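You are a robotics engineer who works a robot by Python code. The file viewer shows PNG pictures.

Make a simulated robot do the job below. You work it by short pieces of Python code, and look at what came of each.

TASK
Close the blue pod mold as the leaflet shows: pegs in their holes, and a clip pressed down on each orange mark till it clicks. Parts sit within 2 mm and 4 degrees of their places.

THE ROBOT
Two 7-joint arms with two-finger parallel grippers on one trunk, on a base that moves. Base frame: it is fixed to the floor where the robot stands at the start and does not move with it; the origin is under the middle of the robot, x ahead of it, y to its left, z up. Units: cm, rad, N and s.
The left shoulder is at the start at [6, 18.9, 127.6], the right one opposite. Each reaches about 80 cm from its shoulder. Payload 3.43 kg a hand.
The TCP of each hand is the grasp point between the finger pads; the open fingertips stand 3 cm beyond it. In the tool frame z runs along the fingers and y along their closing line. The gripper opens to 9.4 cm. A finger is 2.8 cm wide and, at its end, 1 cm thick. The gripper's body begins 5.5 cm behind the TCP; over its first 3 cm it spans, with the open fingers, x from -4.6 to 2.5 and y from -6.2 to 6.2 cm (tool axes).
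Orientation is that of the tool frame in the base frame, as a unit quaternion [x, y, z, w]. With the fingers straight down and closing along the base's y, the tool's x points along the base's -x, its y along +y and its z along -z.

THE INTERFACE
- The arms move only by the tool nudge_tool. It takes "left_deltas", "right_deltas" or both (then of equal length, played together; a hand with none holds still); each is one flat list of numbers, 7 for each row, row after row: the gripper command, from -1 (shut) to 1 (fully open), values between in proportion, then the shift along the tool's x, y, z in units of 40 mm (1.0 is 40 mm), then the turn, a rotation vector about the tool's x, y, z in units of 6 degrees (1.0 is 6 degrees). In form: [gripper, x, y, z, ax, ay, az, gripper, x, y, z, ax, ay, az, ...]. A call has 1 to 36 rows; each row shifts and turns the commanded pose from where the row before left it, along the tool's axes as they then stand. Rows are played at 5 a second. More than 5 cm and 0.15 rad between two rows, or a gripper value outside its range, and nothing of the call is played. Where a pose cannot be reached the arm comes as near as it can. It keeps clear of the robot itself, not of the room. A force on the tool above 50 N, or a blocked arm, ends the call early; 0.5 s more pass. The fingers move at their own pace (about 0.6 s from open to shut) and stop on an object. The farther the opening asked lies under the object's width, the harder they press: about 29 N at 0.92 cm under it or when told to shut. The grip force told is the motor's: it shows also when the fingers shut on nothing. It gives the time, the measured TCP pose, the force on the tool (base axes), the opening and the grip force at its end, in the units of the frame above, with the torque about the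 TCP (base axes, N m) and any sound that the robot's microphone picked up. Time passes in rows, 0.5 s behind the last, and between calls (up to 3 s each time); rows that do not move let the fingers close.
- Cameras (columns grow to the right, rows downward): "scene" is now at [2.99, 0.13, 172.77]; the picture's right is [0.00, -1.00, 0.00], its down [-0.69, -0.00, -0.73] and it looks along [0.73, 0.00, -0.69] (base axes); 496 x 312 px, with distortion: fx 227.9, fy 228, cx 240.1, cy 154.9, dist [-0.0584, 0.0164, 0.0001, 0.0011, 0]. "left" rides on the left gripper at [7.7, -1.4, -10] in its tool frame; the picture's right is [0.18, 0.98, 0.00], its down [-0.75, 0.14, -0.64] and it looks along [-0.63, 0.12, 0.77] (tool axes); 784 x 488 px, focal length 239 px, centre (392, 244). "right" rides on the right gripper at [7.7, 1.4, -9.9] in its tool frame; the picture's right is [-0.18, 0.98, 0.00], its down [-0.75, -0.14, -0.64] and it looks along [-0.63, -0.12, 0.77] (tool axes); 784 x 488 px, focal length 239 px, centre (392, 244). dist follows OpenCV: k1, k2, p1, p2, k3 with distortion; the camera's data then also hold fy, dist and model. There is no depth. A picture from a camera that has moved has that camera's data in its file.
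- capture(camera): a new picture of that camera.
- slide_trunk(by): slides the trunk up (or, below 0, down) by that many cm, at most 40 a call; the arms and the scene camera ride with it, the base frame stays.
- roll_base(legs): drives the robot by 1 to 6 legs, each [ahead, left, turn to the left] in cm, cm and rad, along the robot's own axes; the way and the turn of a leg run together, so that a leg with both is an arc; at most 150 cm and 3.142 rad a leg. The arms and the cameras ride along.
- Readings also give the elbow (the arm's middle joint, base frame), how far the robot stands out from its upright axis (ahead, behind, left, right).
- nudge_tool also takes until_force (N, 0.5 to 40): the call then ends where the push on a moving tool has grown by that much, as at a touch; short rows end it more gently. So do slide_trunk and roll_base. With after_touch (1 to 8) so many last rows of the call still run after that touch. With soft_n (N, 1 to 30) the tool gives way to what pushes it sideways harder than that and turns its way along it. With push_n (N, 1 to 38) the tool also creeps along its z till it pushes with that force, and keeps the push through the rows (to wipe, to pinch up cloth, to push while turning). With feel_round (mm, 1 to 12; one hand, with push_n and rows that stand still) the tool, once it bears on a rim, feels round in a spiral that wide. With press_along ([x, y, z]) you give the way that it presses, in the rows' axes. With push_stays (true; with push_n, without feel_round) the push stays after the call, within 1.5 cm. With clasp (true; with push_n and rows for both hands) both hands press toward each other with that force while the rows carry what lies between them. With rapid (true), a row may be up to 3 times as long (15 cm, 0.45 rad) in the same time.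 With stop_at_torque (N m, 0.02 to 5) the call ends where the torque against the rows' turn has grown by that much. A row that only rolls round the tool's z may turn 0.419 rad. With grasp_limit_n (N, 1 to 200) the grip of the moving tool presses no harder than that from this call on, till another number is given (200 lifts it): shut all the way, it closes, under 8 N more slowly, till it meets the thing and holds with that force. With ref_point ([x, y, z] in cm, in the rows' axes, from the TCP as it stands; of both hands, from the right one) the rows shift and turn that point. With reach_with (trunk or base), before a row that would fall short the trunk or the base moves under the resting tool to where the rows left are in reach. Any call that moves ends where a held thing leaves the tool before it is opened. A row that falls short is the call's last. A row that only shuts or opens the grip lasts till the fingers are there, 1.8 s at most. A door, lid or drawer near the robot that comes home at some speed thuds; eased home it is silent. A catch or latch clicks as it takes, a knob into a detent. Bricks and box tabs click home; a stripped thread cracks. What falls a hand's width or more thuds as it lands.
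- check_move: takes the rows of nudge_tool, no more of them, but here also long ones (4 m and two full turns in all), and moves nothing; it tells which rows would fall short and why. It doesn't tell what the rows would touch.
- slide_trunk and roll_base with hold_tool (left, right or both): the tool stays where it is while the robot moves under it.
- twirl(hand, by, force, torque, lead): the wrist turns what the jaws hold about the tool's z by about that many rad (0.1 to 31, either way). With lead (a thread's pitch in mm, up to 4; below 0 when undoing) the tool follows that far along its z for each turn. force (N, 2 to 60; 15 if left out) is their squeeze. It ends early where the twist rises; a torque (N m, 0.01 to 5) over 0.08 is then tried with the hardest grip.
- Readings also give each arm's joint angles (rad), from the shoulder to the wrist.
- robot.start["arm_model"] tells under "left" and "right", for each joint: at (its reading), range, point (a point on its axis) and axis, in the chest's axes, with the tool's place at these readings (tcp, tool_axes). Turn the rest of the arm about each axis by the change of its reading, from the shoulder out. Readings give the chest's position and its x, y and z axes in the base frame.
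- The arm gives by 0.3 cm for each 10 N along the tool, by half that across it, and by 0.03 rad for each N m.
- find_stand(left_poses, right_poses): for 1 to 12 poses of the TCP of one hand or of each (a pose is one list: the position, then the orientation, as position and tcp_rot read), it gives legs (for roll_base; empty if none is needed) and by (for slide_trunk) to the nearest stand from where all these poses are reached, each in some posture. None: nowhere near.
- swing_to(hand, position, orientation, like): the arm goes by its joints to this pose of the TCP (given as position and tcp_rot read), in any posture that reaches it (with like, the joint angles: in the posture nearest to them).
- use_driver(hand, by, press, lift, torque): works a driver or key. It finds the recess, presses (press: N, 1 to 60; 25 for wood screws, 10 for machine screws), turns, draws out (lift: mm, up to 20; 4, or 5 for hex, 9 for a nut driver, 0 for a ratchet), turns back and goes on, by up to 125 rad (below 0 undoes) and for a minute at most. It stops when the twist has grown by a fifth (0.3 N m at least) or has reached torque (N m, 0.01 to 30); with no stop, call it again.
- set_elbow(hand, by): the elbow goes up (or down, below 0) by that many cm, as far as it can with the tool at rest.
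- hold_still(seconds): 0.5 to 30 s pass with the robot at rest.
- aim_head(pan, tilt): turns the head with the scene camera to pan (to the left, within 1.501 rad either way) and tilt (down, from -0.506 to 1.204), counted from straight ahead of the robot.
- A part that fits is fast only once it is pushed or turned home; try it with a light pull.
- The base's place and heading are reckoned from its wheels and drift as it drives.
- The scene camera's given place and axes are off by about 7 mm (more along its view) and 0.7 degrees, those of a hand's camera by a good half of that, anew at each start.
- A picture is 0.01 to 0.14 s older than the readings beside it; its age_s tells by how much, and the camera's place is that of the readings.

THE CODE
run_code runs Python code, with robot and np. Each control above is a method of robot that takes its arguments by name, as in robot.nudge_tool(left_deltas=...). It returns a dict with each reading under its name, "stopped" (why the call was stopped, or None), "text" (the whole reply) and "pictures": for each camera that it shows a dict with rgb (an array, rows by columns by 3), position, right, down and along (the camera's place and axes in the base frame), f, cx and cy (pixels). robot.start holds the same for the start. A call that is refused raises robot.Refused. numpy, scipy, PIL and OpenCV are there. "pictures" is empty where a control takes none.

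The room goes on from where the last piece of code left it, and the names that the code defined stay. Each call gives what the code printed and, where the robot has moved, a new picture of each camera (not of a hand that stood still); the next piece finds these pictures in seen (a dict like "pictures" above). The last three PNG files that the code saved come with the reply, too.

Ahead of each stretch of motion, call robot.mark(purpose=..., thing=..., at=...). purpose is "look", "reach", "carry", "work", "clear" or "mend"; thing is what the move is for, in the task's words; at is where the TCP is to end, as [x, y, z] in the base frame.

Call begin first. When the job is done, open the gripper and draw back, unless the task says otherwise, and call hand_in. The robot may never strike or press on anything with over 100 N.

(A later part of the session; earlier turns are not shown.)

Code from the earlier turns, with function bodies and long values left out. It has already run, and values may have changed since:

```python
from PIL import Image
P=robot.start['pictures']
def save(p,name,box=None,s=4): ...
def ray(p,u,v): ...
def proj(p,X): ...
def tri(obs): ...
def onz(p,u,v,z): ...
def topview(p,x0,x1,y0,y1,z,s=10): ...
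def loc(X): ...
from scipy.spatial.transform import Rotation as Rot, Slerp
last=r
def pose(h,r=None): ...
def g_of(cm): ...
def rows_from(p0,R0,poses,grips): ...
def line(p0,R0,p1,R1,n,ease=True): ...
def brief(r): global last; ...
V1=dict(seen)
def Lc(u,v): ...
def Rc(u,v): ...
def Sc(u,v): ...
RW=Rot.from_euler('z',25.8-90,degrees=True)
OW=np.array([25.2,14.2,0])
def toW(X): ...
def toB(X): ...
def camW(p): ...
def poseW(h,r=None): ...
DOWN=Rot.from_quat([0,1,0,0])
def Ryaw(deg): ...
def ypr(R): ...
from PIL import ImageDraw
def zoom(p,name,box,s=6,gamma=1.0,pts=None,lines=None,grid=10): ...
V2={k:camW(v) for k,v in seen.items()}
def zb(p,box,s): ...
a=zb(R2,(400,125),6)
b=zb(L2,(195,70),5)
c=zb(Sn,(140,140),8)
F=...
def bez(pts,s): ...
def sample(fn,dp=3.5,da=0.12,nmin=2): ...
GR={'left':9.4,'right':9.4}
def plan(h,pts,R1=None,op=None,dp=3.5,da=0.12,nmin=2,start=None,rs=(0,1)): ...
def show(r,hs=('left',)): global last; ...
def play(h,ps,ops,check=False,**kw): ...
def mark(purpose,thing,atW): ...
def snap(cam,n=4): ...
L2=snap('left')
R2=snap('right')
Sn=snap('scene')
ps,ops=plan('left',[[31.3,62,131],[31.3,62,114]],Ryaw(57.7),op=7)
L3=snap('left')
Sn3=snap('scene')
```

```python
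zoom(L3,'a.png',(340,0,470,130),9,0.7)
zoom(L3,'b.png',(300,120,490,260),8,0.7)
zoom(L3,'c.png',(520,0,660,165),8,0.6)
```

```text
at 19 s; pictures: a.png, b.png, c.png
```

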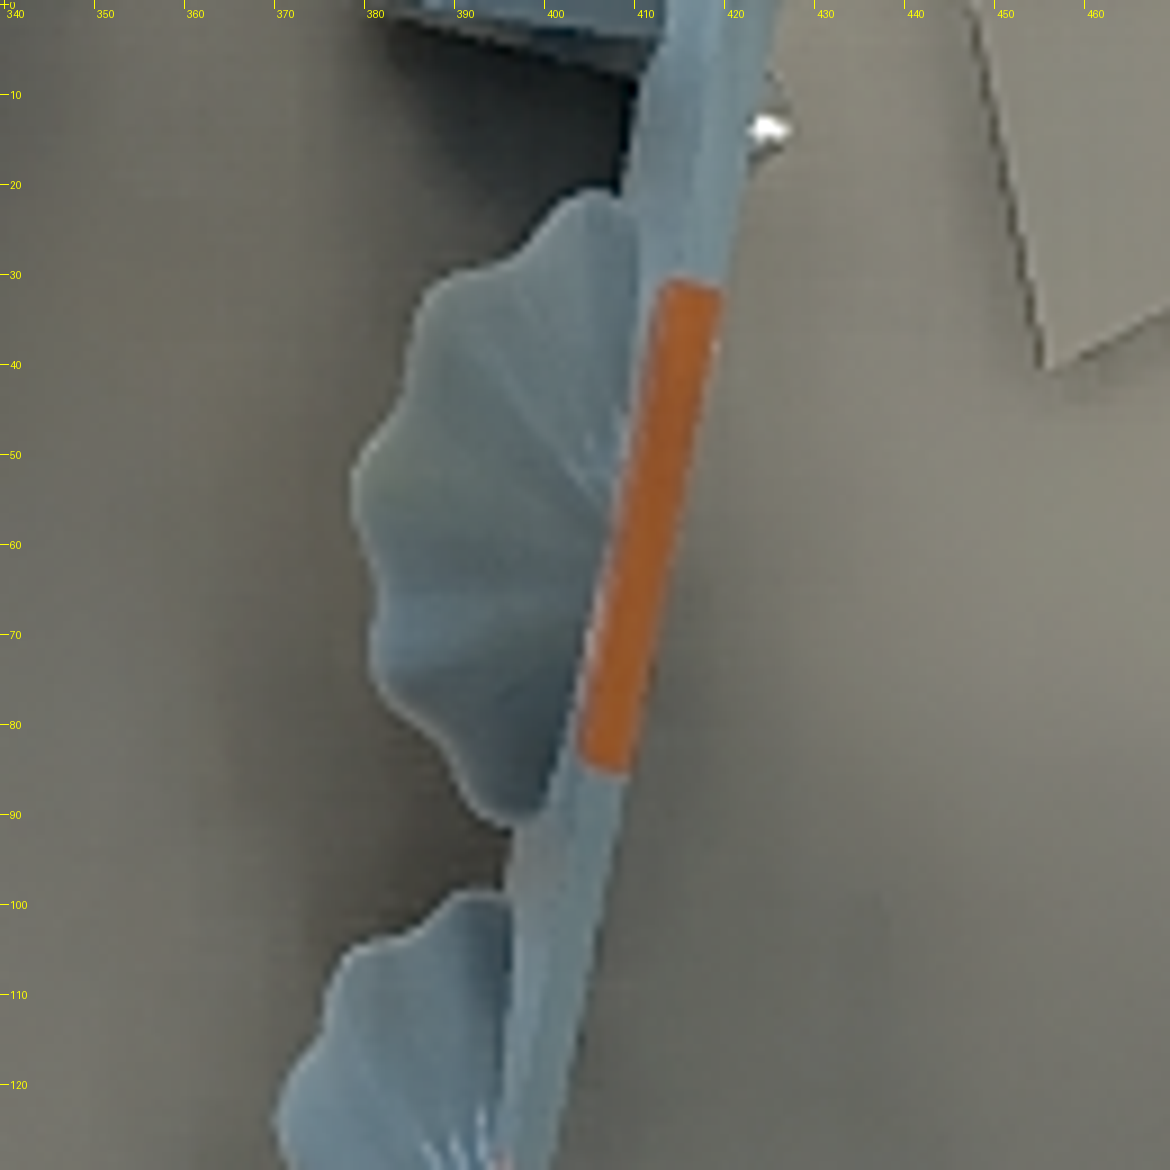

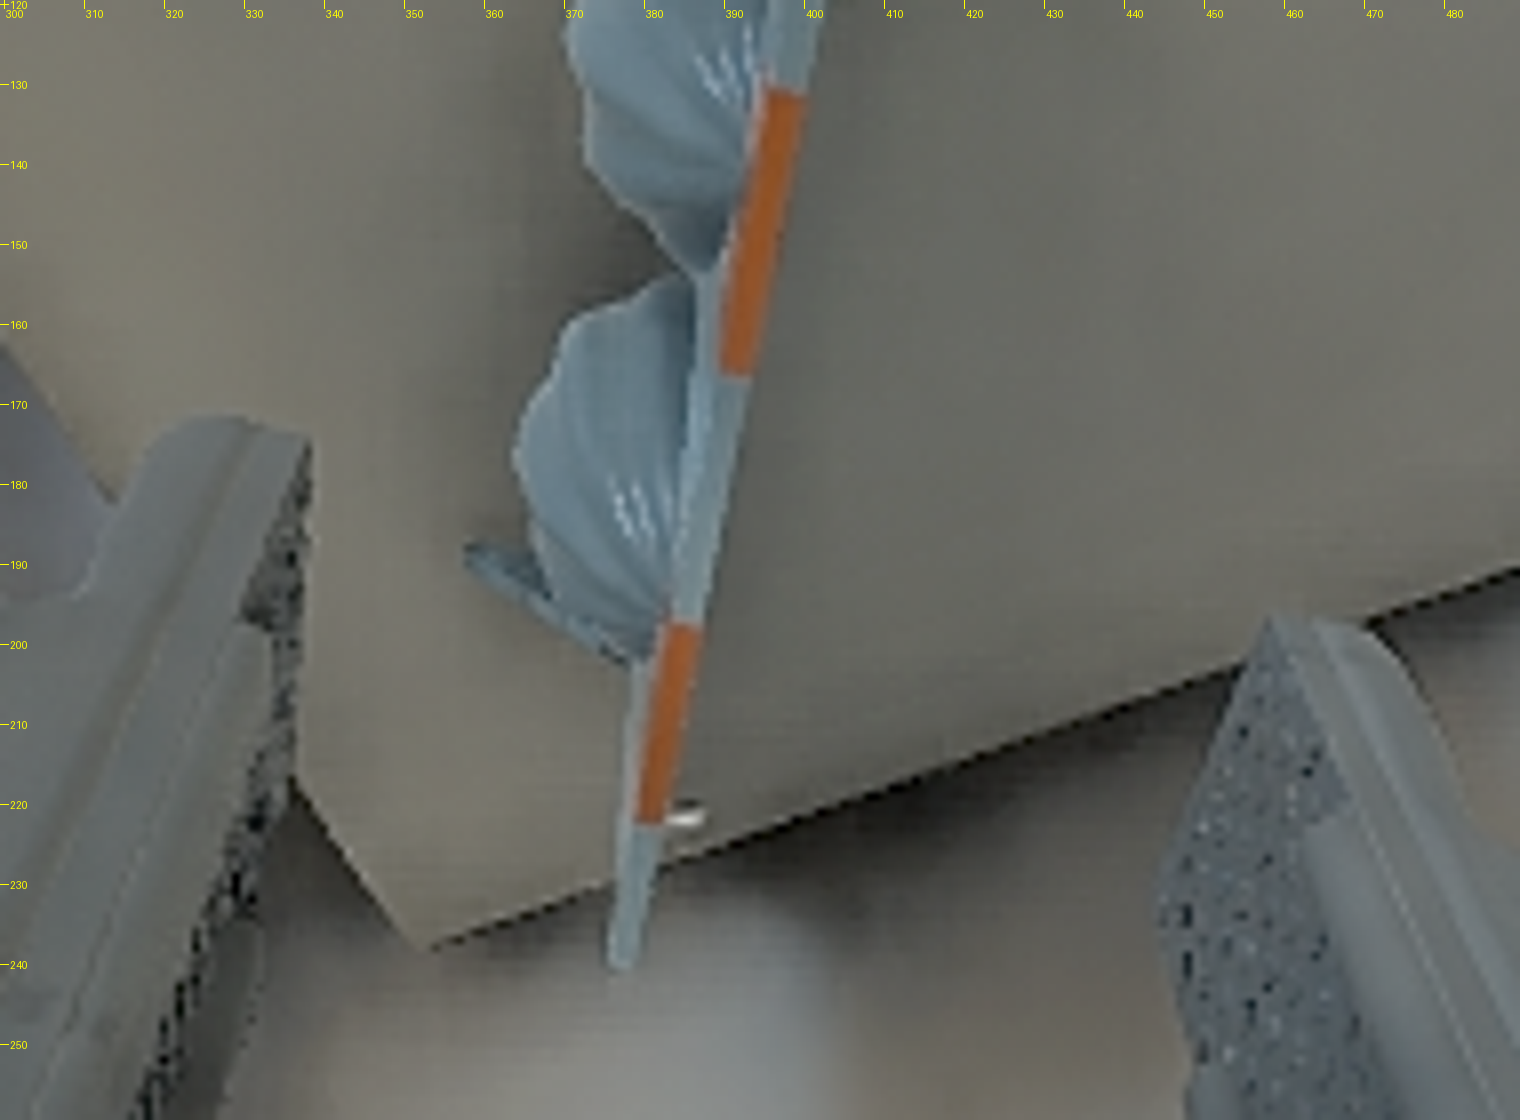

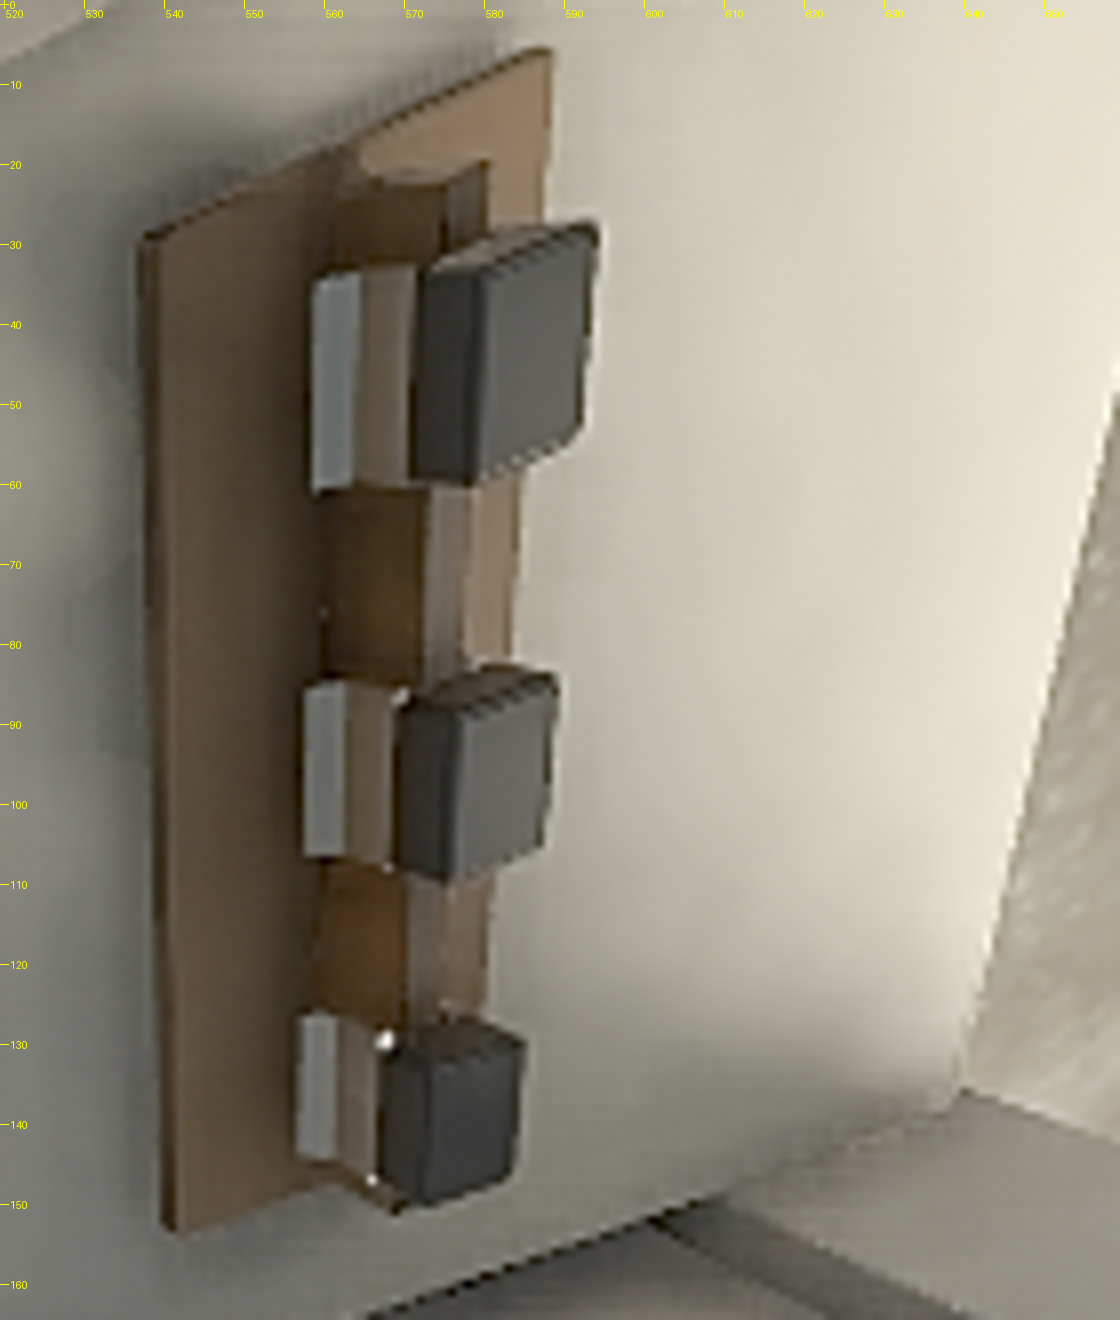

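```python
zoom(L2,'a.png',(350,170,460,260),12,0.7)
zoom(L2,'b.png',(400,35,540,135),11,0.6)
zoom(R2,'c.png',(560,135,670,210),13,0.7)
```

```text
at 19 s; pictures: a.png, b.png, c.png
```

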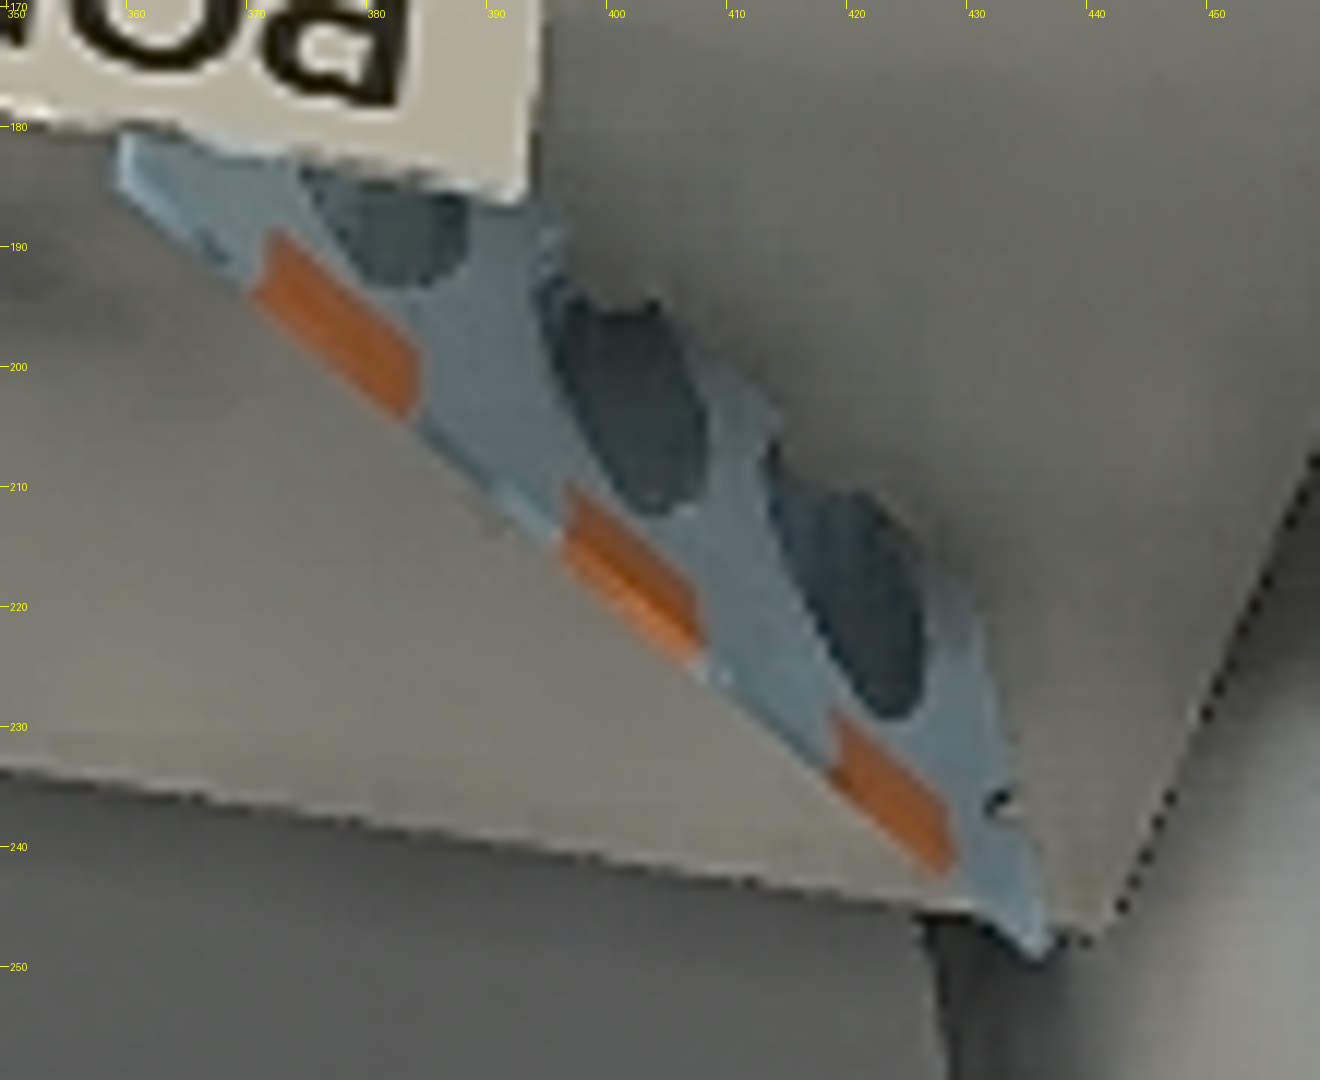

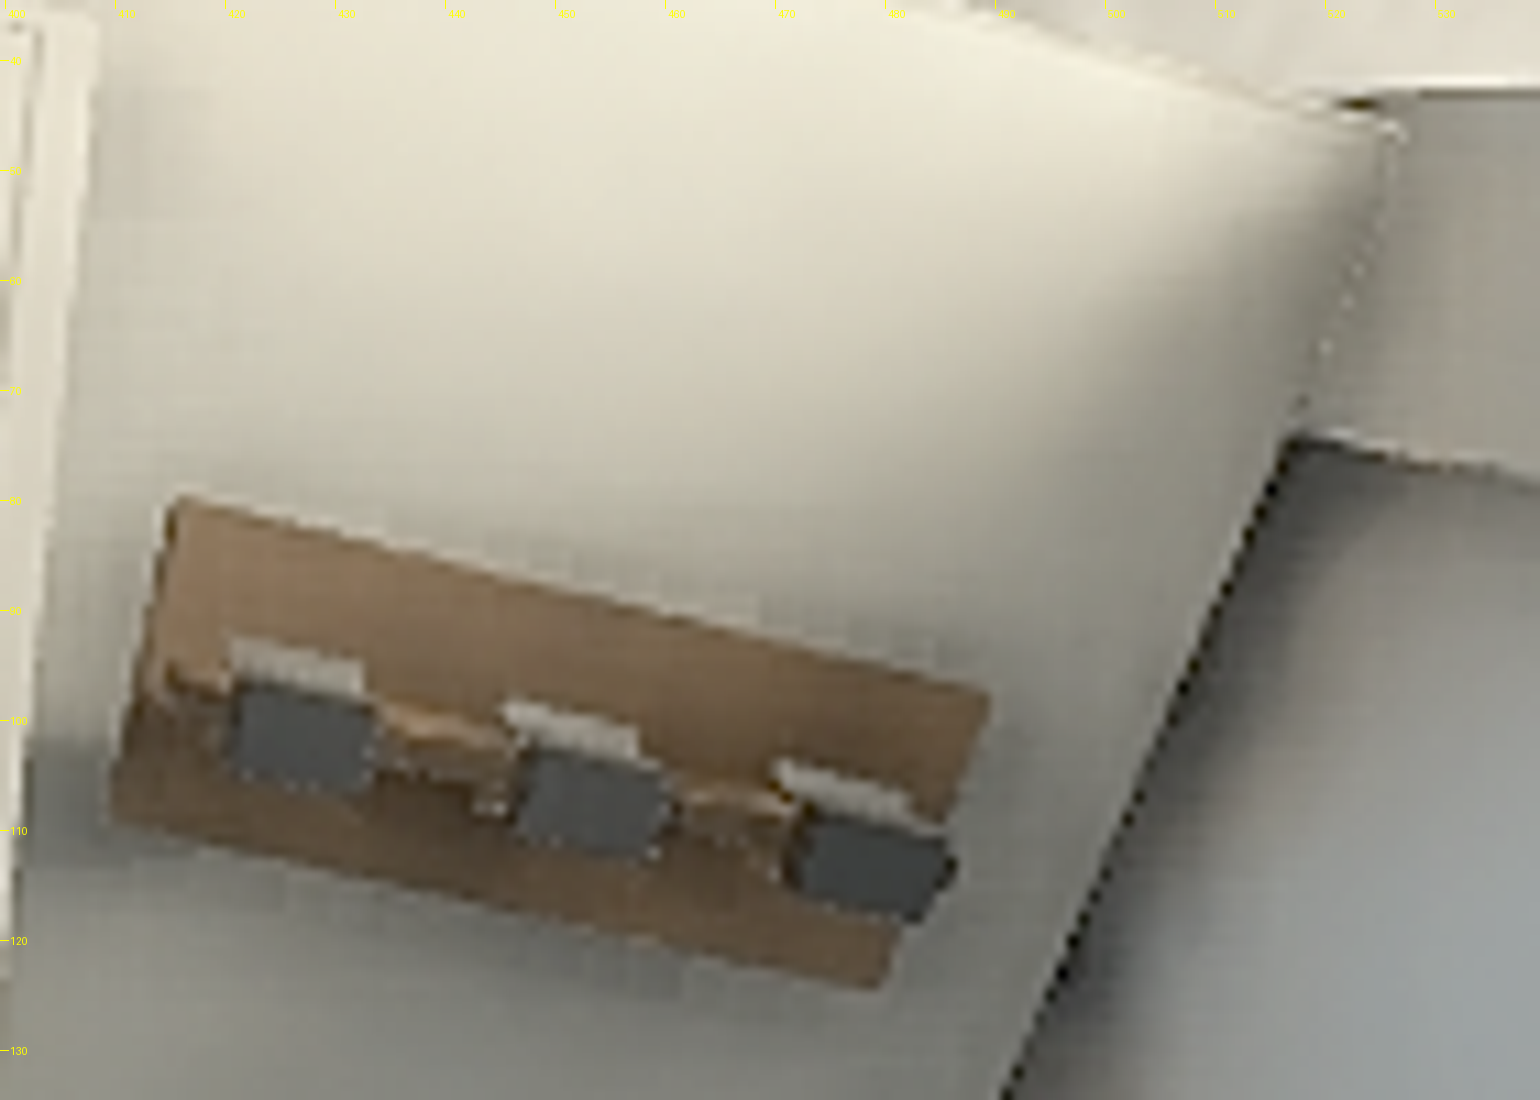

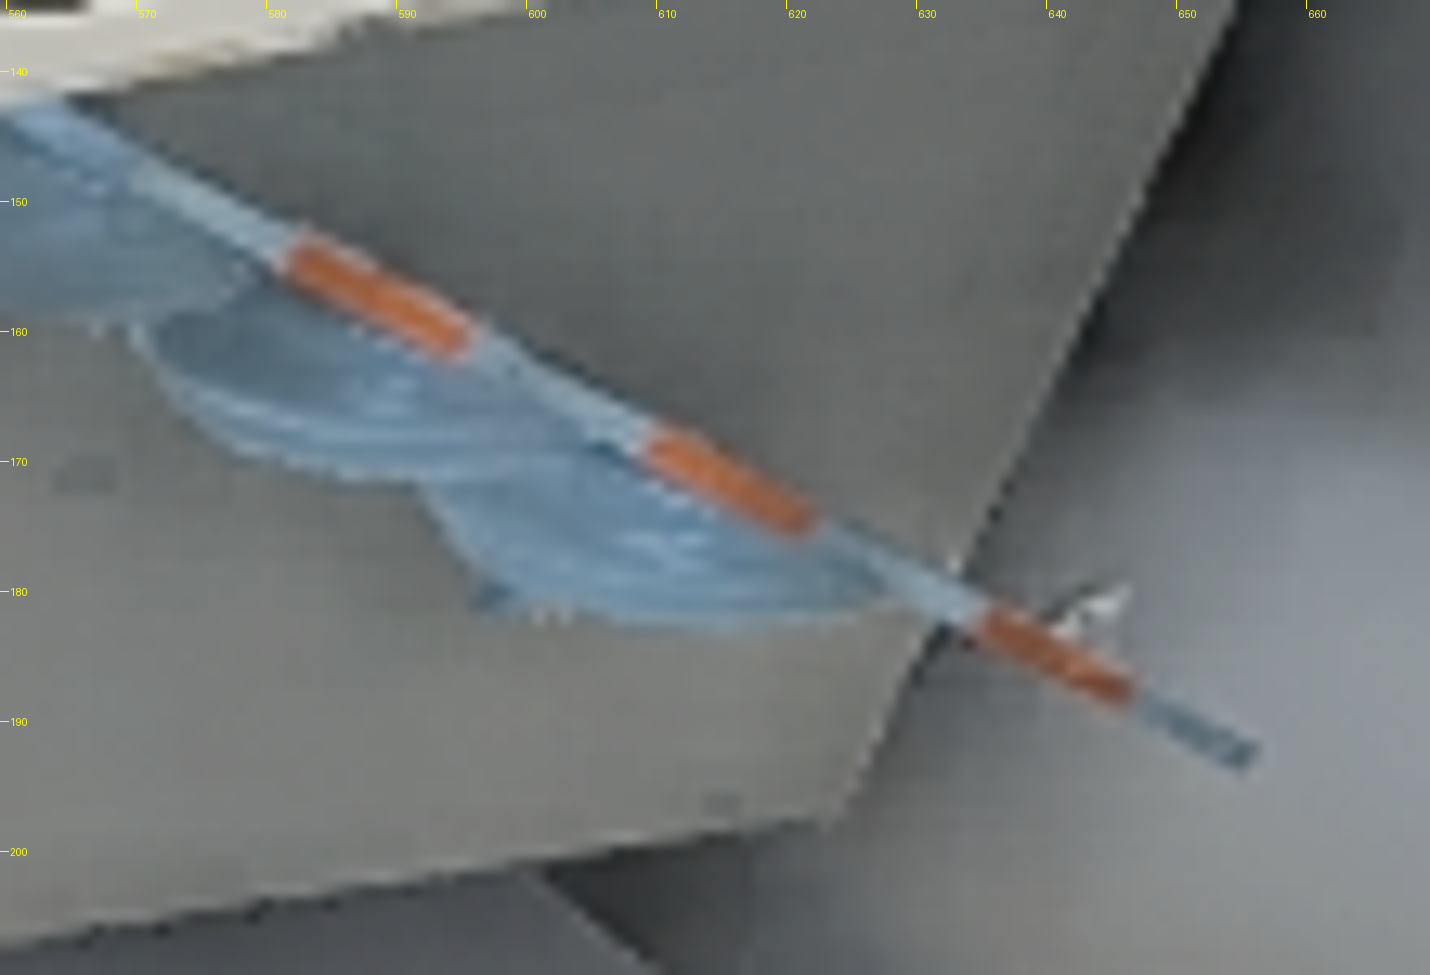

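```python
from scipy.optimize import least_squares
PAR=dict(zt=87,H=12.3,Lh=11.6,sp=7.1,mw=1.8,t=.4,bx=31.2,by=62,bth=.56,ax=31.2,ay=35.5,ath=.066,fw=1.2,fz=3.0,
 tflx=47,tfly=79,tfrx=47,tfry=1,tnlx=1,tnly=78,rx=10.5,ry=66.5,rth=0,rl=7.5,rw=3,rh=.4,c1=-4.7,c2=0,c3=4.7,ch=4.5,h1s=-10.5,h1d=3,h2s=10.5,h2d=6.6)
PRI=dict(fz=(3.0,.05))
for cam in('left','right'):
    for i in range(3):
        PAR[f'{cam}r{i}']=0;PRI[f'{cam}r{i}']=(0,.006);PAR[f'{cam}t{i}']=0;PRI[f'{cam}t{i}']=(0,.3)
PICS={}
def reg(name,p):
    p['name']=name;PICS[name]=p
    for i in range(3):
        PAR[f'{name}r{i}']=0;PRI[f'{name}r{i}']=(0,.0015);PAR[f'{name}t{i}']=0;PRI[f'{name}t{i}']=(0,.04)
def cal(p,Q=None):
    Q=Q or PAR
    M=np.stack([p['right'],p['down'],p['along']],1);c=p['cam'];n=p.get('name')
    rv=np.array([Q[f'{c}r{i}']+Q.get(f'{n}r{i}',0) for i in range(3)]);t=np.array([Q[f'{c}t{i}']+Q.get(f'{n}t{i}',0) for i in range(3)])
    M2=M@Rot.from_rotvec(rv).as_matrix()
    q=dict(p);q['position']=p['position']+M@t;q['right'],q['down'],q['along']=M2.T;q['cx']=p['cx']-.5;q['cy']=p['cy']-.5
    return q
def half(Q,k,s,n,d):
    th=Q[k+'th'];return np.array([Q[k+'x']+s*np.sin(th)+n*np.cos(th),Q[k+'y']+s*np.cos(th)-n*np.sin(th),Q['zt']+Q['H']-d])
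def rack(Q,s,n,h):
    th=Q['rth'];return np.array([Q['rx']+s*np.sin(th)+n*np.cos(th),Q['ry']+s*np.cos(th)-n*np.sin(th),Q['zt']+h])
def mk(k,i,e,nf=.5): return lambda Q:half(Q,k,i*Q['sp']+e*Q['mw'],Q['t']*nf,0)
def en(k,e,nf=.5,df=0): return lambda Q:half(Q,k,e*Q['Lh'],Q['t']*nf,df*Q['H'])
def ftip(p,y): return lambda Q:p['tcp'][0]+p['tcp'][1].apply([Q['fw'],y,Q['fz']])
OBS=[]
def add(o,fn,sig=.5): OBS.append((o,fn,sig))
def solve(verbose=True):
    ks=list(PAR)
    def res(x):
        Q=dict(zip(ks,x));C={n:cal(p,Q) for n,p in PICS.items()}
        out=[(proj(C[o[0]['name']],fn(Q))[0]-o[1:])/sg for o,fn,sg in OBS]
        return np.concatenate(out+[[(Q[k]-m)/s for k,(m,s) in PRI.items()]])
    s=least_squares(res,[PAR[k] for k in ks],loss='soft_l1',f_scale=2,x_scale='jac')
    PAR.update(dict(zip(ks,s.x)));sd=np.sqrt(np.diag(np.linalg.pinv(s.jac.T@s.jac)))
    print('  '.join(f'{k}={PAR[k]:.3f}({e:.3f})' for k,e in zip(ks,sd) if not any(k.startswith(n) for n in PICS)))
    rr=s.fun[:2*len(OBS)].reshape(-1,2);print('rms',np.sqrt((rr**2).mean()))
    for i,(e,(o,fn,sg)) in enumerate(zip(rr,OBS)):
        if abs(e).max()>2: print(i,o[0]['name'],np.round(o[1:],1),(e*sg).round(1))
for n,p in dict(L2=L2,R2=R2,L3=L3).items(): reg(n,p)
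z1=zb(L3,(340,0),9);z2=zb(L3,(300,120),8);z3=zb(L3,(520,0),8);z4=zb(L2,(350,170),12);z5=zb(L2,(400,35),11);z6=zb(R2,(560,135),13)
a=zb(R2,(400,125),6);b=zb(L2,(195,70),5)
IE=[(-1,-1),(-1,1),(0,-1),(0,1),(1,-1),(1,1)]
for lst in ([z1(693,283),z1(603,772),z2(786,90),z2(735,375),z2(682,624),z2(649,824)],[z4(255,287),z4(406,415),z4(560,540),z4(695,658),z4(829,770),z4(950,873)],[z6(288,252),z6(470,345),z6(652,440),z6(815,525),z6(982,617),z6(1136,695)]):
    for o,(i,e) in zip(lst,IE): add(o,mk('b',i,e))
for o in (z2(622,970),z4(1042,955),z6(1254,760)): add(o,en('b',1))
add(z4(118,176),en('b',-1))
for o in (z2(420,952),z4(1103,945),z6(835,820)): add(o,lambda Q:[Q['tflx'],Q['tfly'],Q['zt']],.7)
for o in ((R2,338,241),(L2,157,204)): add(o,lambda Q:[Q['tfrx'],Q['tfry'],Q['zt']],1.2)
for o,(s_,n_) in [(z3(552,48),(-1,-1)),(z3(158,232),(-1,1)),(z3(180,1235),(1,1)),(z5(180,495),(-1,-1)),(z5(112,822),(-1,1)),(z5(882,992),(1,1)),(z5(993,695),(1,-1))]:
    add(o,lambda Q,s_=s_,n_=n_:rack(Q,s_*Q['rl'],n_*Q['rw'],Q['rh']))
for k,os in dict(c1=[z3(536,355),z5(305,740)],c2=[z3(503,778),z5(597,805)],c3=[z3(474,1123),z5(877,868)]).items():
    for o in os: add(o,lambda Q,k=k:rack(Q,Q[k],0,Q['ch']))
for o in (a(78,460),b(60,568)): add(o,en('a',-1),.8)
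for o in (a(790,382),b(681,703)): add(o,en('a',1),.8)
for o in (a(650,234),b(728,565)): add(o,en('a',1,0,1),.8)
add(a(60,296),en('a',-1,0,1),.8)
for o in (a(100,409),b(131,535)): add(o,lambda Q:half(Q,'a',Q['h1s'],0,Q['h1d']),.8)
for o in (a(672,292),b(682,612)): add(o,lambda Q:half(Q,'a',Q['h2s'],0,Q['h2d']),.8)
add(z2(311,437),ftip(L3,-3.5));add(z2(1270,615),ftip(L3,3.5))
add(b(610,510),ftip(L2,-4.7),1);add(b(1412,652),ftip(L2,4.7),1)
solve()
```

```text
code16:37: RuntimeWarning: invalid value encountered in sqrt
  PAR.update(dict(zip(ks,s.x)));sd=np.sqrt(np.diag(np.linalg.pinv(s.jac.T@s.jac)))
zt=88.028(0.385)  H=12.210(0.303)  Lh=11.519(0.065)  sp=7.009(0.047)  mw=1.708(0.019)  t=0.543(0.316)  bx=30.754(0.152)  by=62.157(0.134)  bth=0.557(0.004)  ax=31.076(0.203)  ay=35.761(0.179)  ath=0.046(0.007)  fw=1.659(0.134)  fz=3.002(0.049)  tflx=45.983(0.238)  tfly=78.340(0.293)  tfrx=47.633(0.490)  tfry=1.529(0.498)  tnlx=-169.887(0.000)  tnly=190.887(nan)  rx=10.027(0.110)  ry=66.802(0.105)  rth=-0.024(0.005)  rl=7.435(0.045)  rw=2.422(0.027)  rh=0.323(0.366)  c1=-5.029(0.054)  c2=-0.057(0.061)  c3=4.964(0.071)  ch=4.631(0.352)  h1s=-10.507(0.162)  h1d=2.824(0.308)  h2s=10.276(0.151)  h2d=6.782(0.322)  leftr0=0.002(0.003)  leftt0=-0.218(0.077)  leftr1=0.006(0.003)  leftt1=-0.137(0.130)  leftr2=-0.005(0.003)  leftt2=0.220(0.111)  rightr0=-0.001(0.004)  rightt0=-0.230(0.235)  rightr1=0.006(0.004)  rightt1=0.067(0.222)  rightr2=0.005(0.004)  rightt2=-0.404(0.254)
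rms 0.46960770623388964
at 19 s; pictures: none, as the robot has not moved
```

```python
del PAR['tnlx'],PAR['tnly']
PRI['t']=(.43,.04);PRI['fw']=(1.4,.15)
tg=[30.96,62.03,105.0]
mark("reach","mold half with the pegs",tg)
ps,ops=plan('left',[tg],Ryaw(58.1),op=3,dp=2.5)
r=play('left',ps,ops)
L4=snap('left');reg('L4',L4)
pts=[mk('b',i,e)(PAR) for i,e in IE]+[en('b',1)(PAR),ftip(L4,-1.5)(PAR),ftip(L4,1.5)(PAR)]
zoom(cal(L4),'a.png',(330,0,500,150),8,0.7,pts=pts)
zoom(cal(L4),'b.png',(330,150,500,300),8,0.7,pts=pts)
zoom(cal(L4),'c.png',(570,0,784,230),6,0.6,pts=[rack(PAR,PAR[k],0,PAR['ch']) for k in('c1','c2','c3')])
```

```text
left W [ 31.02  62.2  104.73] [58.47 -0.15 -0.21] F [-0.5 -0.1  0.1] T [-0.    0.02 -0.02] open 3.0 gf 0.0 q [0.093, 0.991, 0.37, 1.401, 0.007, 0.377, 0.897] chest 140.53 stopped None
>> left joints allow a turn about the tool's z of: [3.84, -2.094]
at 20 s; pictures: scene, left, a.png, b.png, c.png
```

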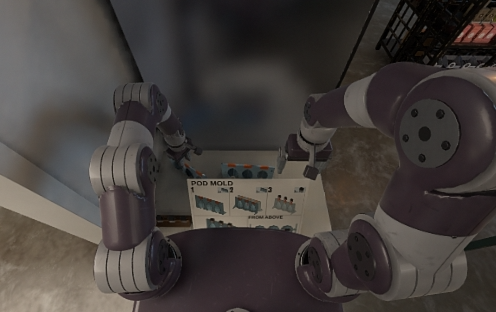

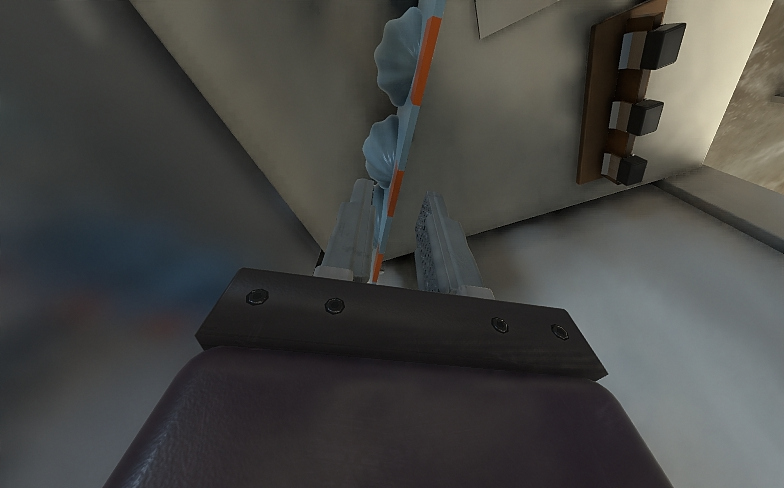

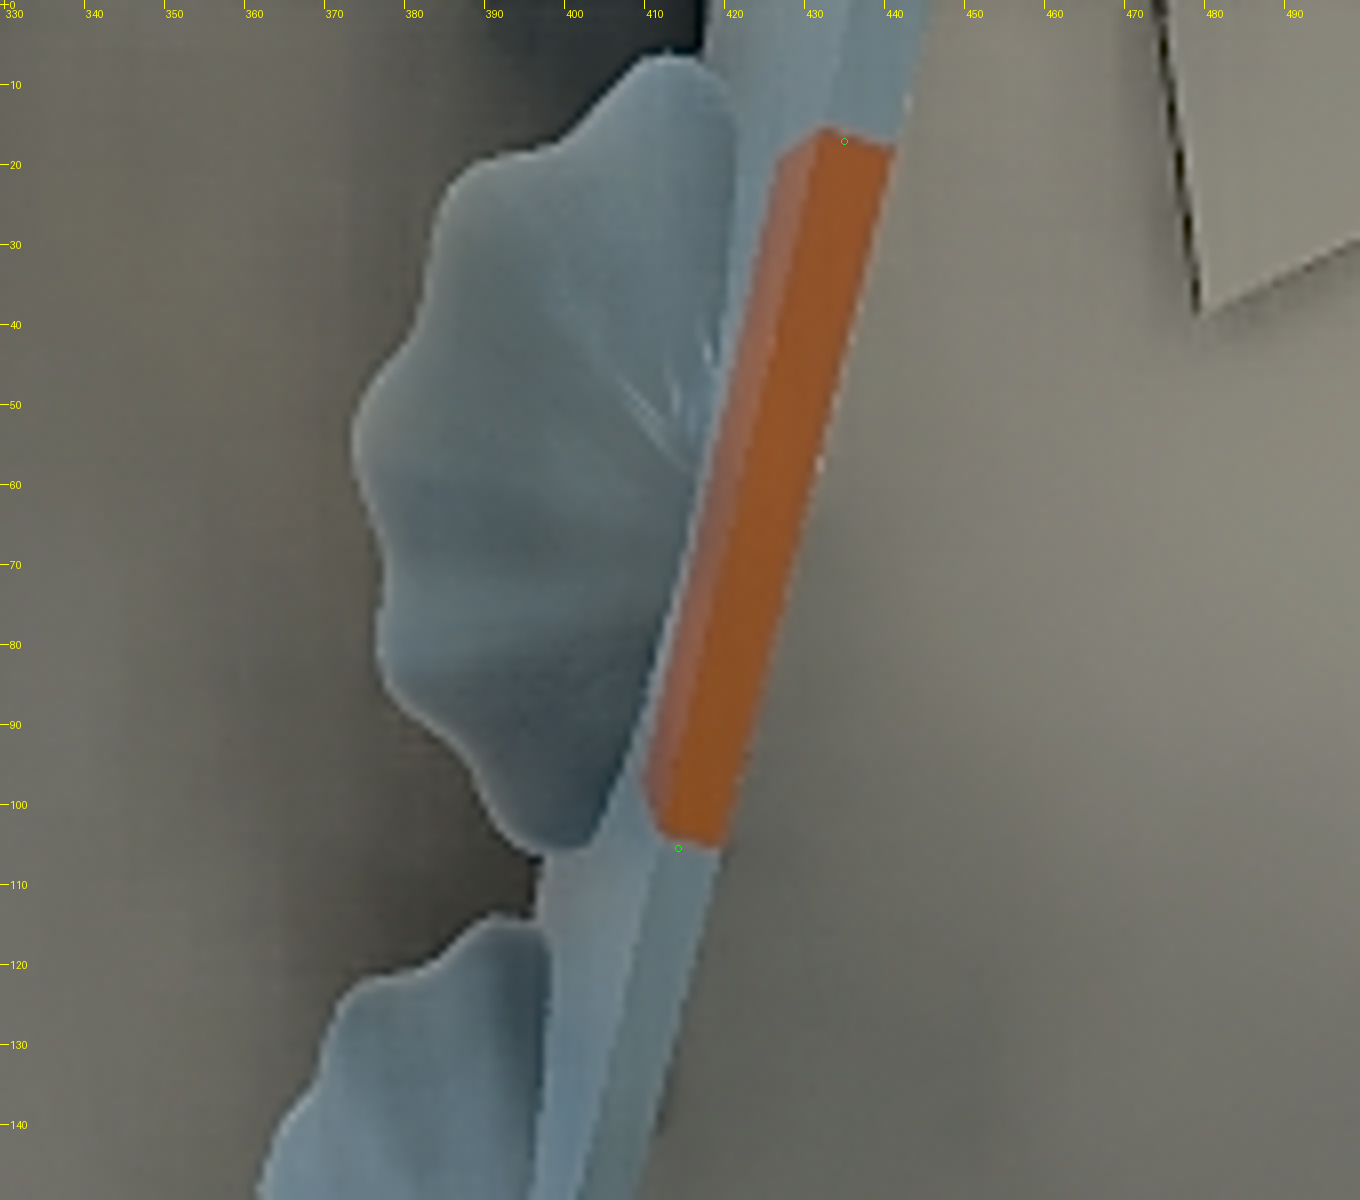

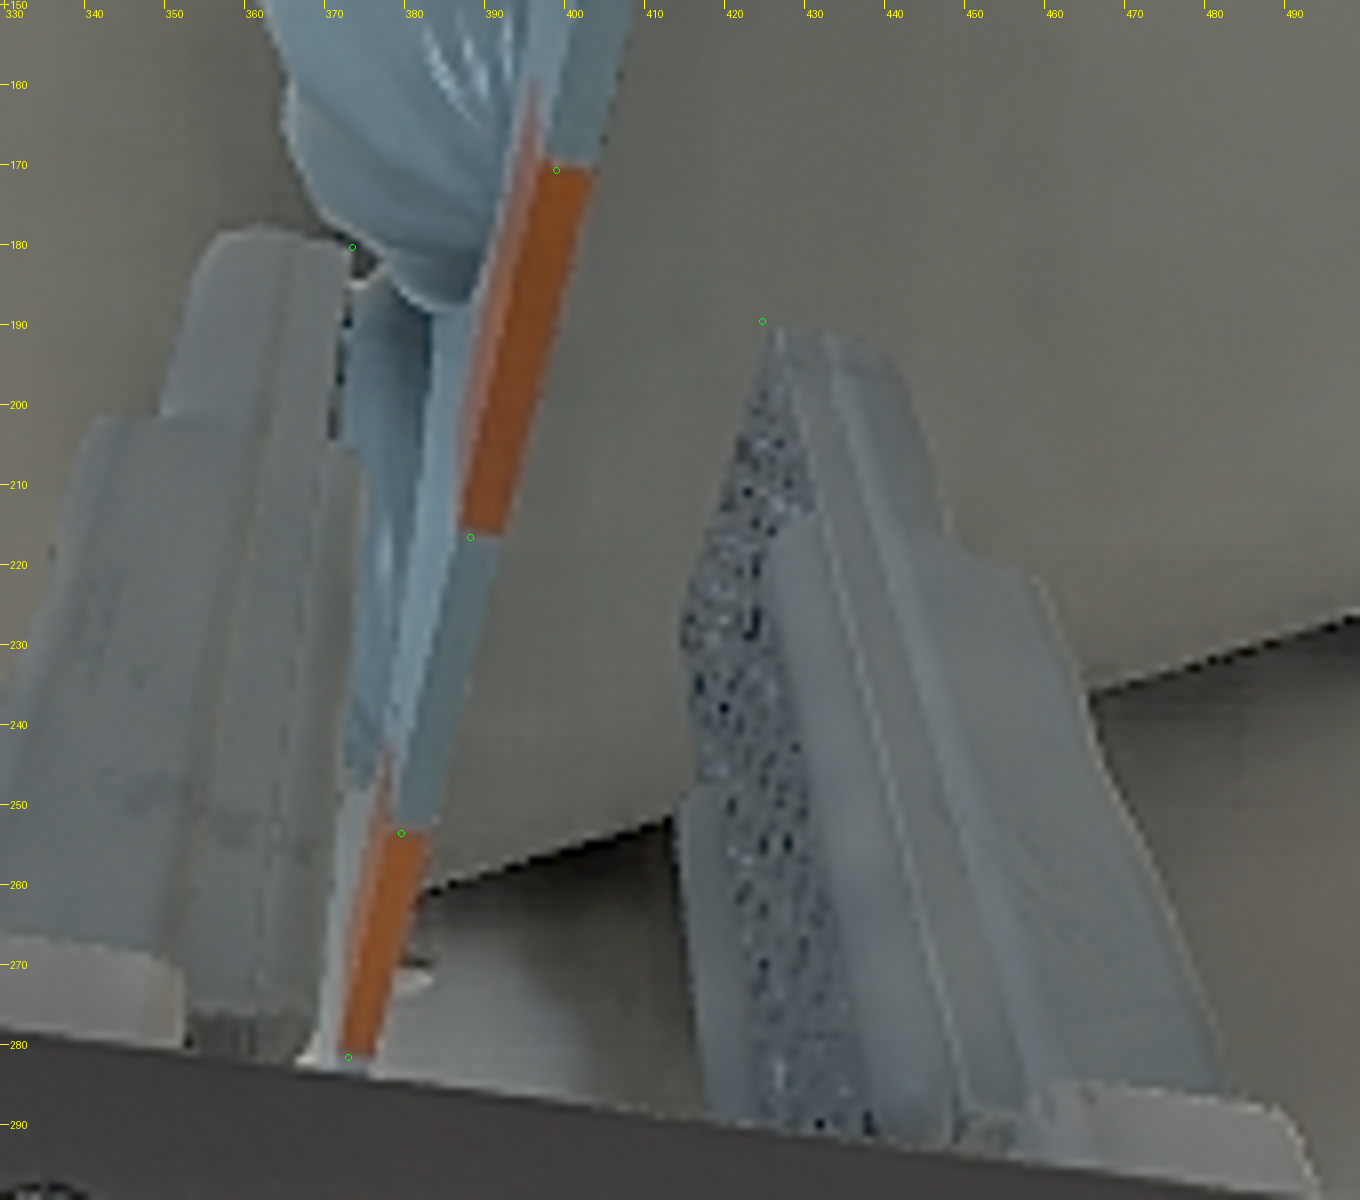

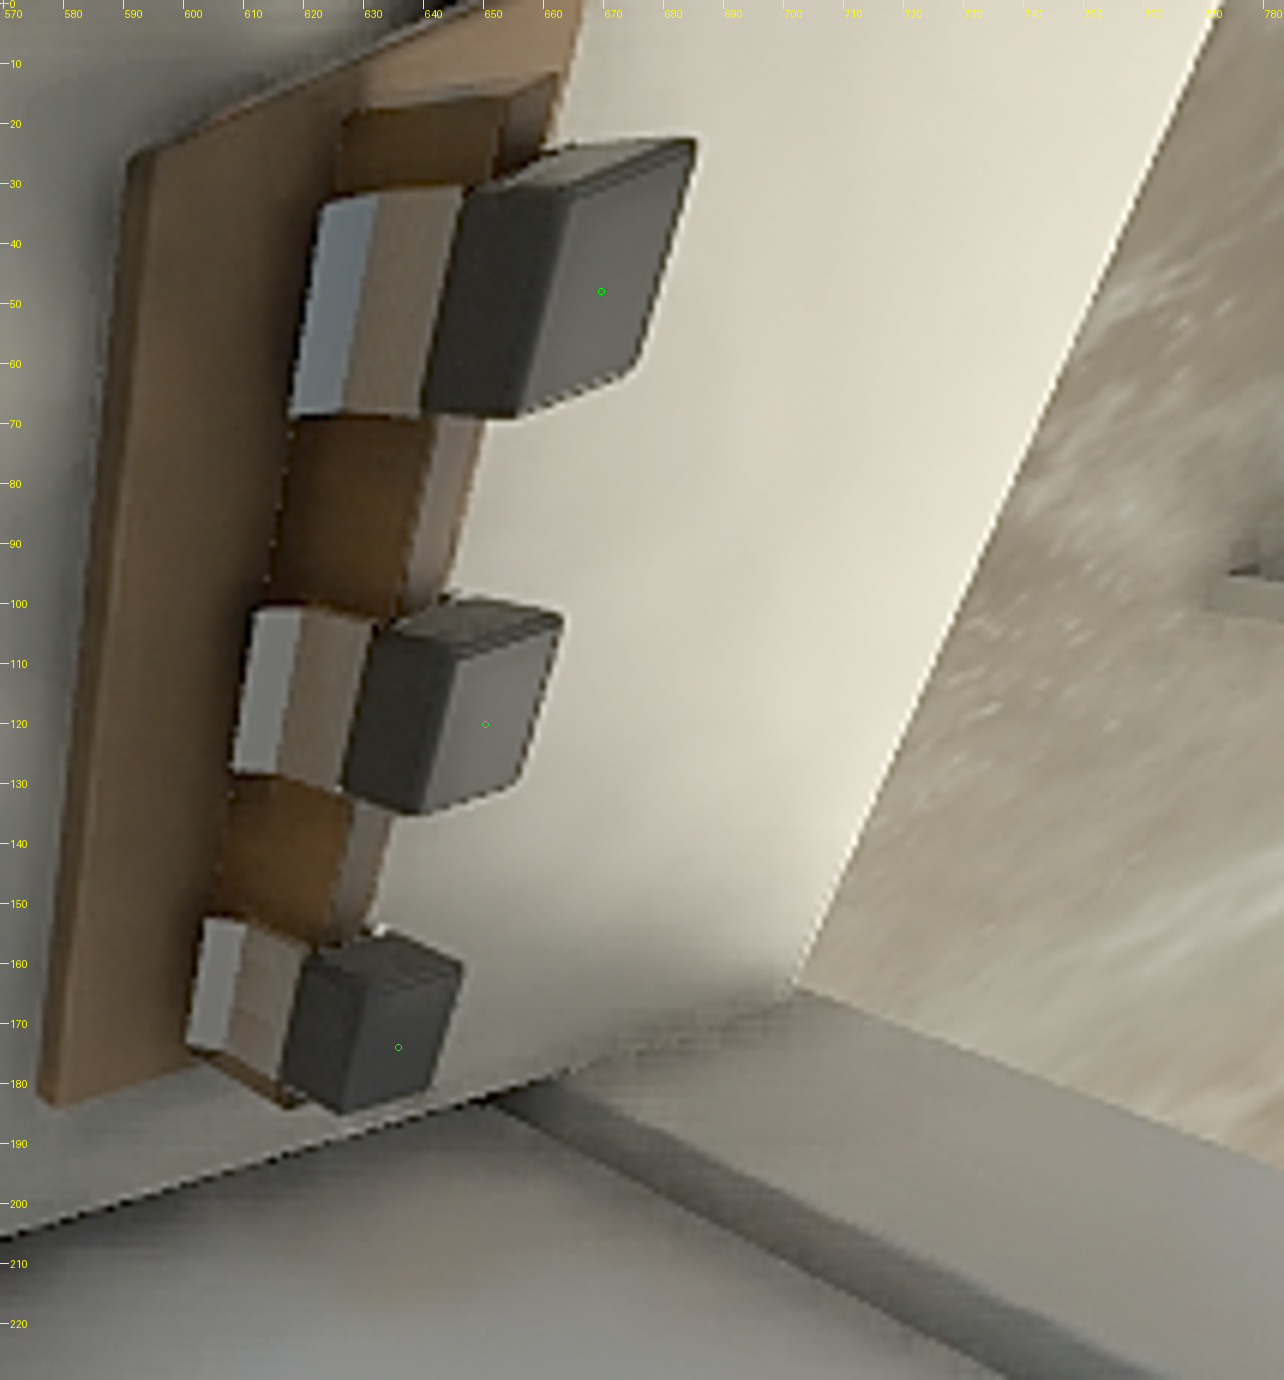

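```python
rc=robot.capture(camera='left');print(rc['text'][:400])
def tcp_from_cam(p):
    p0=P[p['cam']];t0,R0=pose(p['cam'],robot.start)
    M0=Rot.from_matrix(np.stack([p0['right'],p0['down'],p0['along']],1));M=Rot.from_matrix(np.stack([p['right'],p['down'],p['along']],1))
    return t0,R0,M0,M
if 'left_position' in rc:
    pc=rc['pictures']['left'];t0,R0=pose('left',rc)
    MOUNT={'left':(R0.inv().apply(pc['position']-t0),R0.inv()*Rot.from_matrix(np.stack([pc['right'],pc['down'],pc['along']],1)))}
    print(MOUNT['left'][0],MOUNT['left'][1].as_matrix().T)
    def tcp_from_cam(p):
        t,M=MOUNT[p['cam']];R=Rot.from_matrix(np.stack([p['right'],p['down'],p['along']],1))*M.inv()
        return p['position']-R.apply(t),R
    for p in (L2,L3,L4):
        t,R=tcp_from_cam(p);print(t.round(2),ypr(R),p['tcp'][0].round(2),ypr(p['tcp'][1]));p['tcp']=(t,R)
    show(rc)
```

```text
taken
at 20 s; pictures: none, as the robot has not moved
```

```python
MOUNT={}
for h in('left','right'):
    ts=[];Ms=[]
    for rr in (robot.start,r):
        if h in rr['pictures']:
            pc=rr['pictures'][h];t0,R0=pose(h,rr)
            ts.append(R0.inv().apply(pc['position']-t0));Ms.append(R0.inv()*Rot.from_matrix(np.stack([pc['right'],pc['down'],pc['along']],1)))
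    print(ts,[m.as_rotvec() for m in Ms])
    MOUNT[h]=(np.mean(ts,0),Rot.concatenate(Ms).mean())
def tcp_from_cam(p):
    t,M=MOUNT[p['cam']];R=Rot.from_matrix(np.stack([p['right'],p['down'],p['along']],1))*M.inv()
    return p['position']-R.apply(t),R
for p in (L2,L3,L4):
    t,R=tcp_from_cam(p);print(t.round(2),ypr(R),p['tcp'][0].round(2),ypr(p['tcp'][1]));p['tcp']=(t,R)
def snap(cam,n=4):
    ps=[robot.capture(camera=cam) for i in range(n+1)][1:]
    p=camW(ps[-1]['pictures'][cam]);p['rgb']=np.mean([q['pictures'][cam]['rgb'] for q in ps],0).round().astype(np.uint8)
    p['cam']=cam
    if cam!='scene': p['tcp']=tcp_from_cam(p);print('snap at',p['tcp'][0].round(2),ypr(p['tcp'][1]))
    return p
z1=zb(L4,(330,0),8);z2=zb(L4,(330,150),8);z3=zb(L4,(570,0),6)
for o,(i,e) in zip([z1(895,147),z1(722,850),z2(598,170),z2(502,538),z2(432,834),z2(372,1058)],IE): add(o,mk('b',i,e,0))
for o,(i,e) in zip([z1(822,127),z1(657,836),z2(545,160),z2(457,530),z2(393,828),z2(337,1052)],IE): add(o,mk('b',i,e,1))
for k,o in dict(c1=z3(607,288),c2=z3(490,722),c3=z3(400,1045)).items(): add(o,lambda Q,k=k:rack(Q,Q[k],0,Q['ch']),.7)
for o,(s_,n_) in [(z3(158,147),(-1,1)),(z3(60,1108),(1,1))]: add(o,lambda Q,s_=s_,n_=n_:rack(Q,s_*Q['rl'],n_*Q['rw'],Q['rh']))
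PAR.update(lpx=22,lpy=57)
for o in (z1(1203,315),zb(L3,(340,0),9)(1046,372)): add(o,lambda Q:[Q['lpx'],Q['lpy'],Q['zt']+.1])
add(z2(351,243),ftip(L4,-1.5));add(z2(775,326),ftip(L4,1.5))
add(z2(680,615),lambda Q:L4['tcp'][0]+L4['tcp'][1].apply([-Q['fw'],1.5,Q['fz']]),1.5)
solve()
def onplane(o,X0,n):
    p=cal(o[0]);c,d=ray(p,o[1],o[2]);return c+d*((np.array(X0)-c)@n)/(d@n)
def ontool(o,ax,val):
    t,R=o[0]['tcp'];n=R.apply(np.eye(3)[ax]);return R.inv().apply(onplane(o,t+n*val,n)-t).round(2)
for uv in [(351,243),(215,235),(160,415),(92,420),(335,445),(360,455),(775,326),(900,375),(950,540),(1035,578),(1110,780)]: print(uv,ontool(z2(*uv),0,PAR['fw']))
nb=np.array([np.cos(PAR['bth']),-np.sin(PAR['bth']),0])
print('mark bottom',onplane(z4(570,482),half(PAR,'b',0,0,0),nb),'cavity apex',onplane(z4(668,517),half(PAR,'b',0,0,0),nb),onplane(z2(535,85),half(PAR,'b',0,.43,0),nb))
print(half(PAR,'b',0,PAR['t']/2,0),90-np.degrees(PAR['bth']))
```

```text
[array([  7.82332507,  -1.71419755, -10.07912752])] [array([-0.57606782, -0.48103484,  1.32669359])]
[array([ 7.66,  1.4 , -9.84])] [array([-0.50527391, -0.60939895,  1.67650046])]
[ 11.73  55.92 132.21] [1.45 0.02 0.11] [ 11.57  55.59 132.32] [1.37 0.16 0.03]
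[ 30.97  62.21 113.99] [57.5   0.1   0.12] [ 31.11  62.01 114.26] [57.43  0.11 -0.2 ]
[ 30.84  62.47 104.55] [ 5.869e+01 -2.000e-02  2.000e-02] [ 31.02  62.2  104.73] [58.47 -0.15 -0.21]
zt=87.946(0.292)  H=12.313(0.249)  Lh=11.414(0.052)  sp=6.913(0.038)  mw=1.687(0.012)  t=0.412(0.017)  bx=30.701(0.037)  by=62.472(0.071)  bth=0.555(0.003)  ax=31.098(0.134)  ay=36.302(0.112)  ath=0.042(0.007)  fw=1.397(0.060)  fz=2.998(0.049)  tflx=45.738(0.201)  tfly=78.658(0.241)  tfrx=47.599(0.431)  tfry=2.330(0.373)  rx=10.045(0.070)  ry=67.039(0.083)  rth=-0.027(0.004)  rl=7.394(0.035)  rw=2.401(0.023)  rh=0.527(0.284)  c1=-4.945(0.043)  c2=0.001(0.048)  c3=4.992(0.056)  ch=4.757(0.276)  h1s=-10.472(0.143)  h1d=2.944(0.256)  h2s=10.212(0.145)  h2d=6.852(0.280)  leftr0=0.006(0.002)  leftt0=-0.094(0.049)  leftr1=0.010(0.002)  leftt1=0.132(0.070)  leftr2=-0.005(0.003)  leftt2=0.639(0.087)  rightr0=0.001(0.004)  rightt0=0.303(0.201)  rightr1=0.007(0.004)  rightt1=0.050(0.214)  rightr2=0.003(0.003)  rightt2=-0.189(0.213)  lpx=21.353(0.099)  lpy=57.403(0.078)
rms 0.5902235079284437
74 L4 [373.4 179.9] [1.7 0.8]
(351, 243) [ 1.4  -1.6   3.06]
(215, 235) [ 1.4  -2.54  2.8 ]
(160, 415) [ 1.4  -2.59  0.28]
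(92, 420) [ 1.4  -2.96  0.1 ]
(335, 445) [ 1.4  -1.54  0.27]
(360, 455) [ 1.4  -1.39  0.21]
(775, 326) [1.4  1.51 2.96]
(900, 375) [1.4  2.39 2.53]
(950, 540) [1.4  2.34 0.37]
(1035, 578) [1.4  2.84 0.09]
(1110, 780) [ 1.4   2.82 -1.85]
mark bottom [29.84002043 61.08478145 98.40709343] cavity apex [31.22658811 63.31908943 96.60775281] [30.17108862 60.8027815  98.75426092]
[ 30.87584631  62.36290207 100.25897279] 58.17707360728045
at 20 s; pictures: none, as the robot has not moved
```

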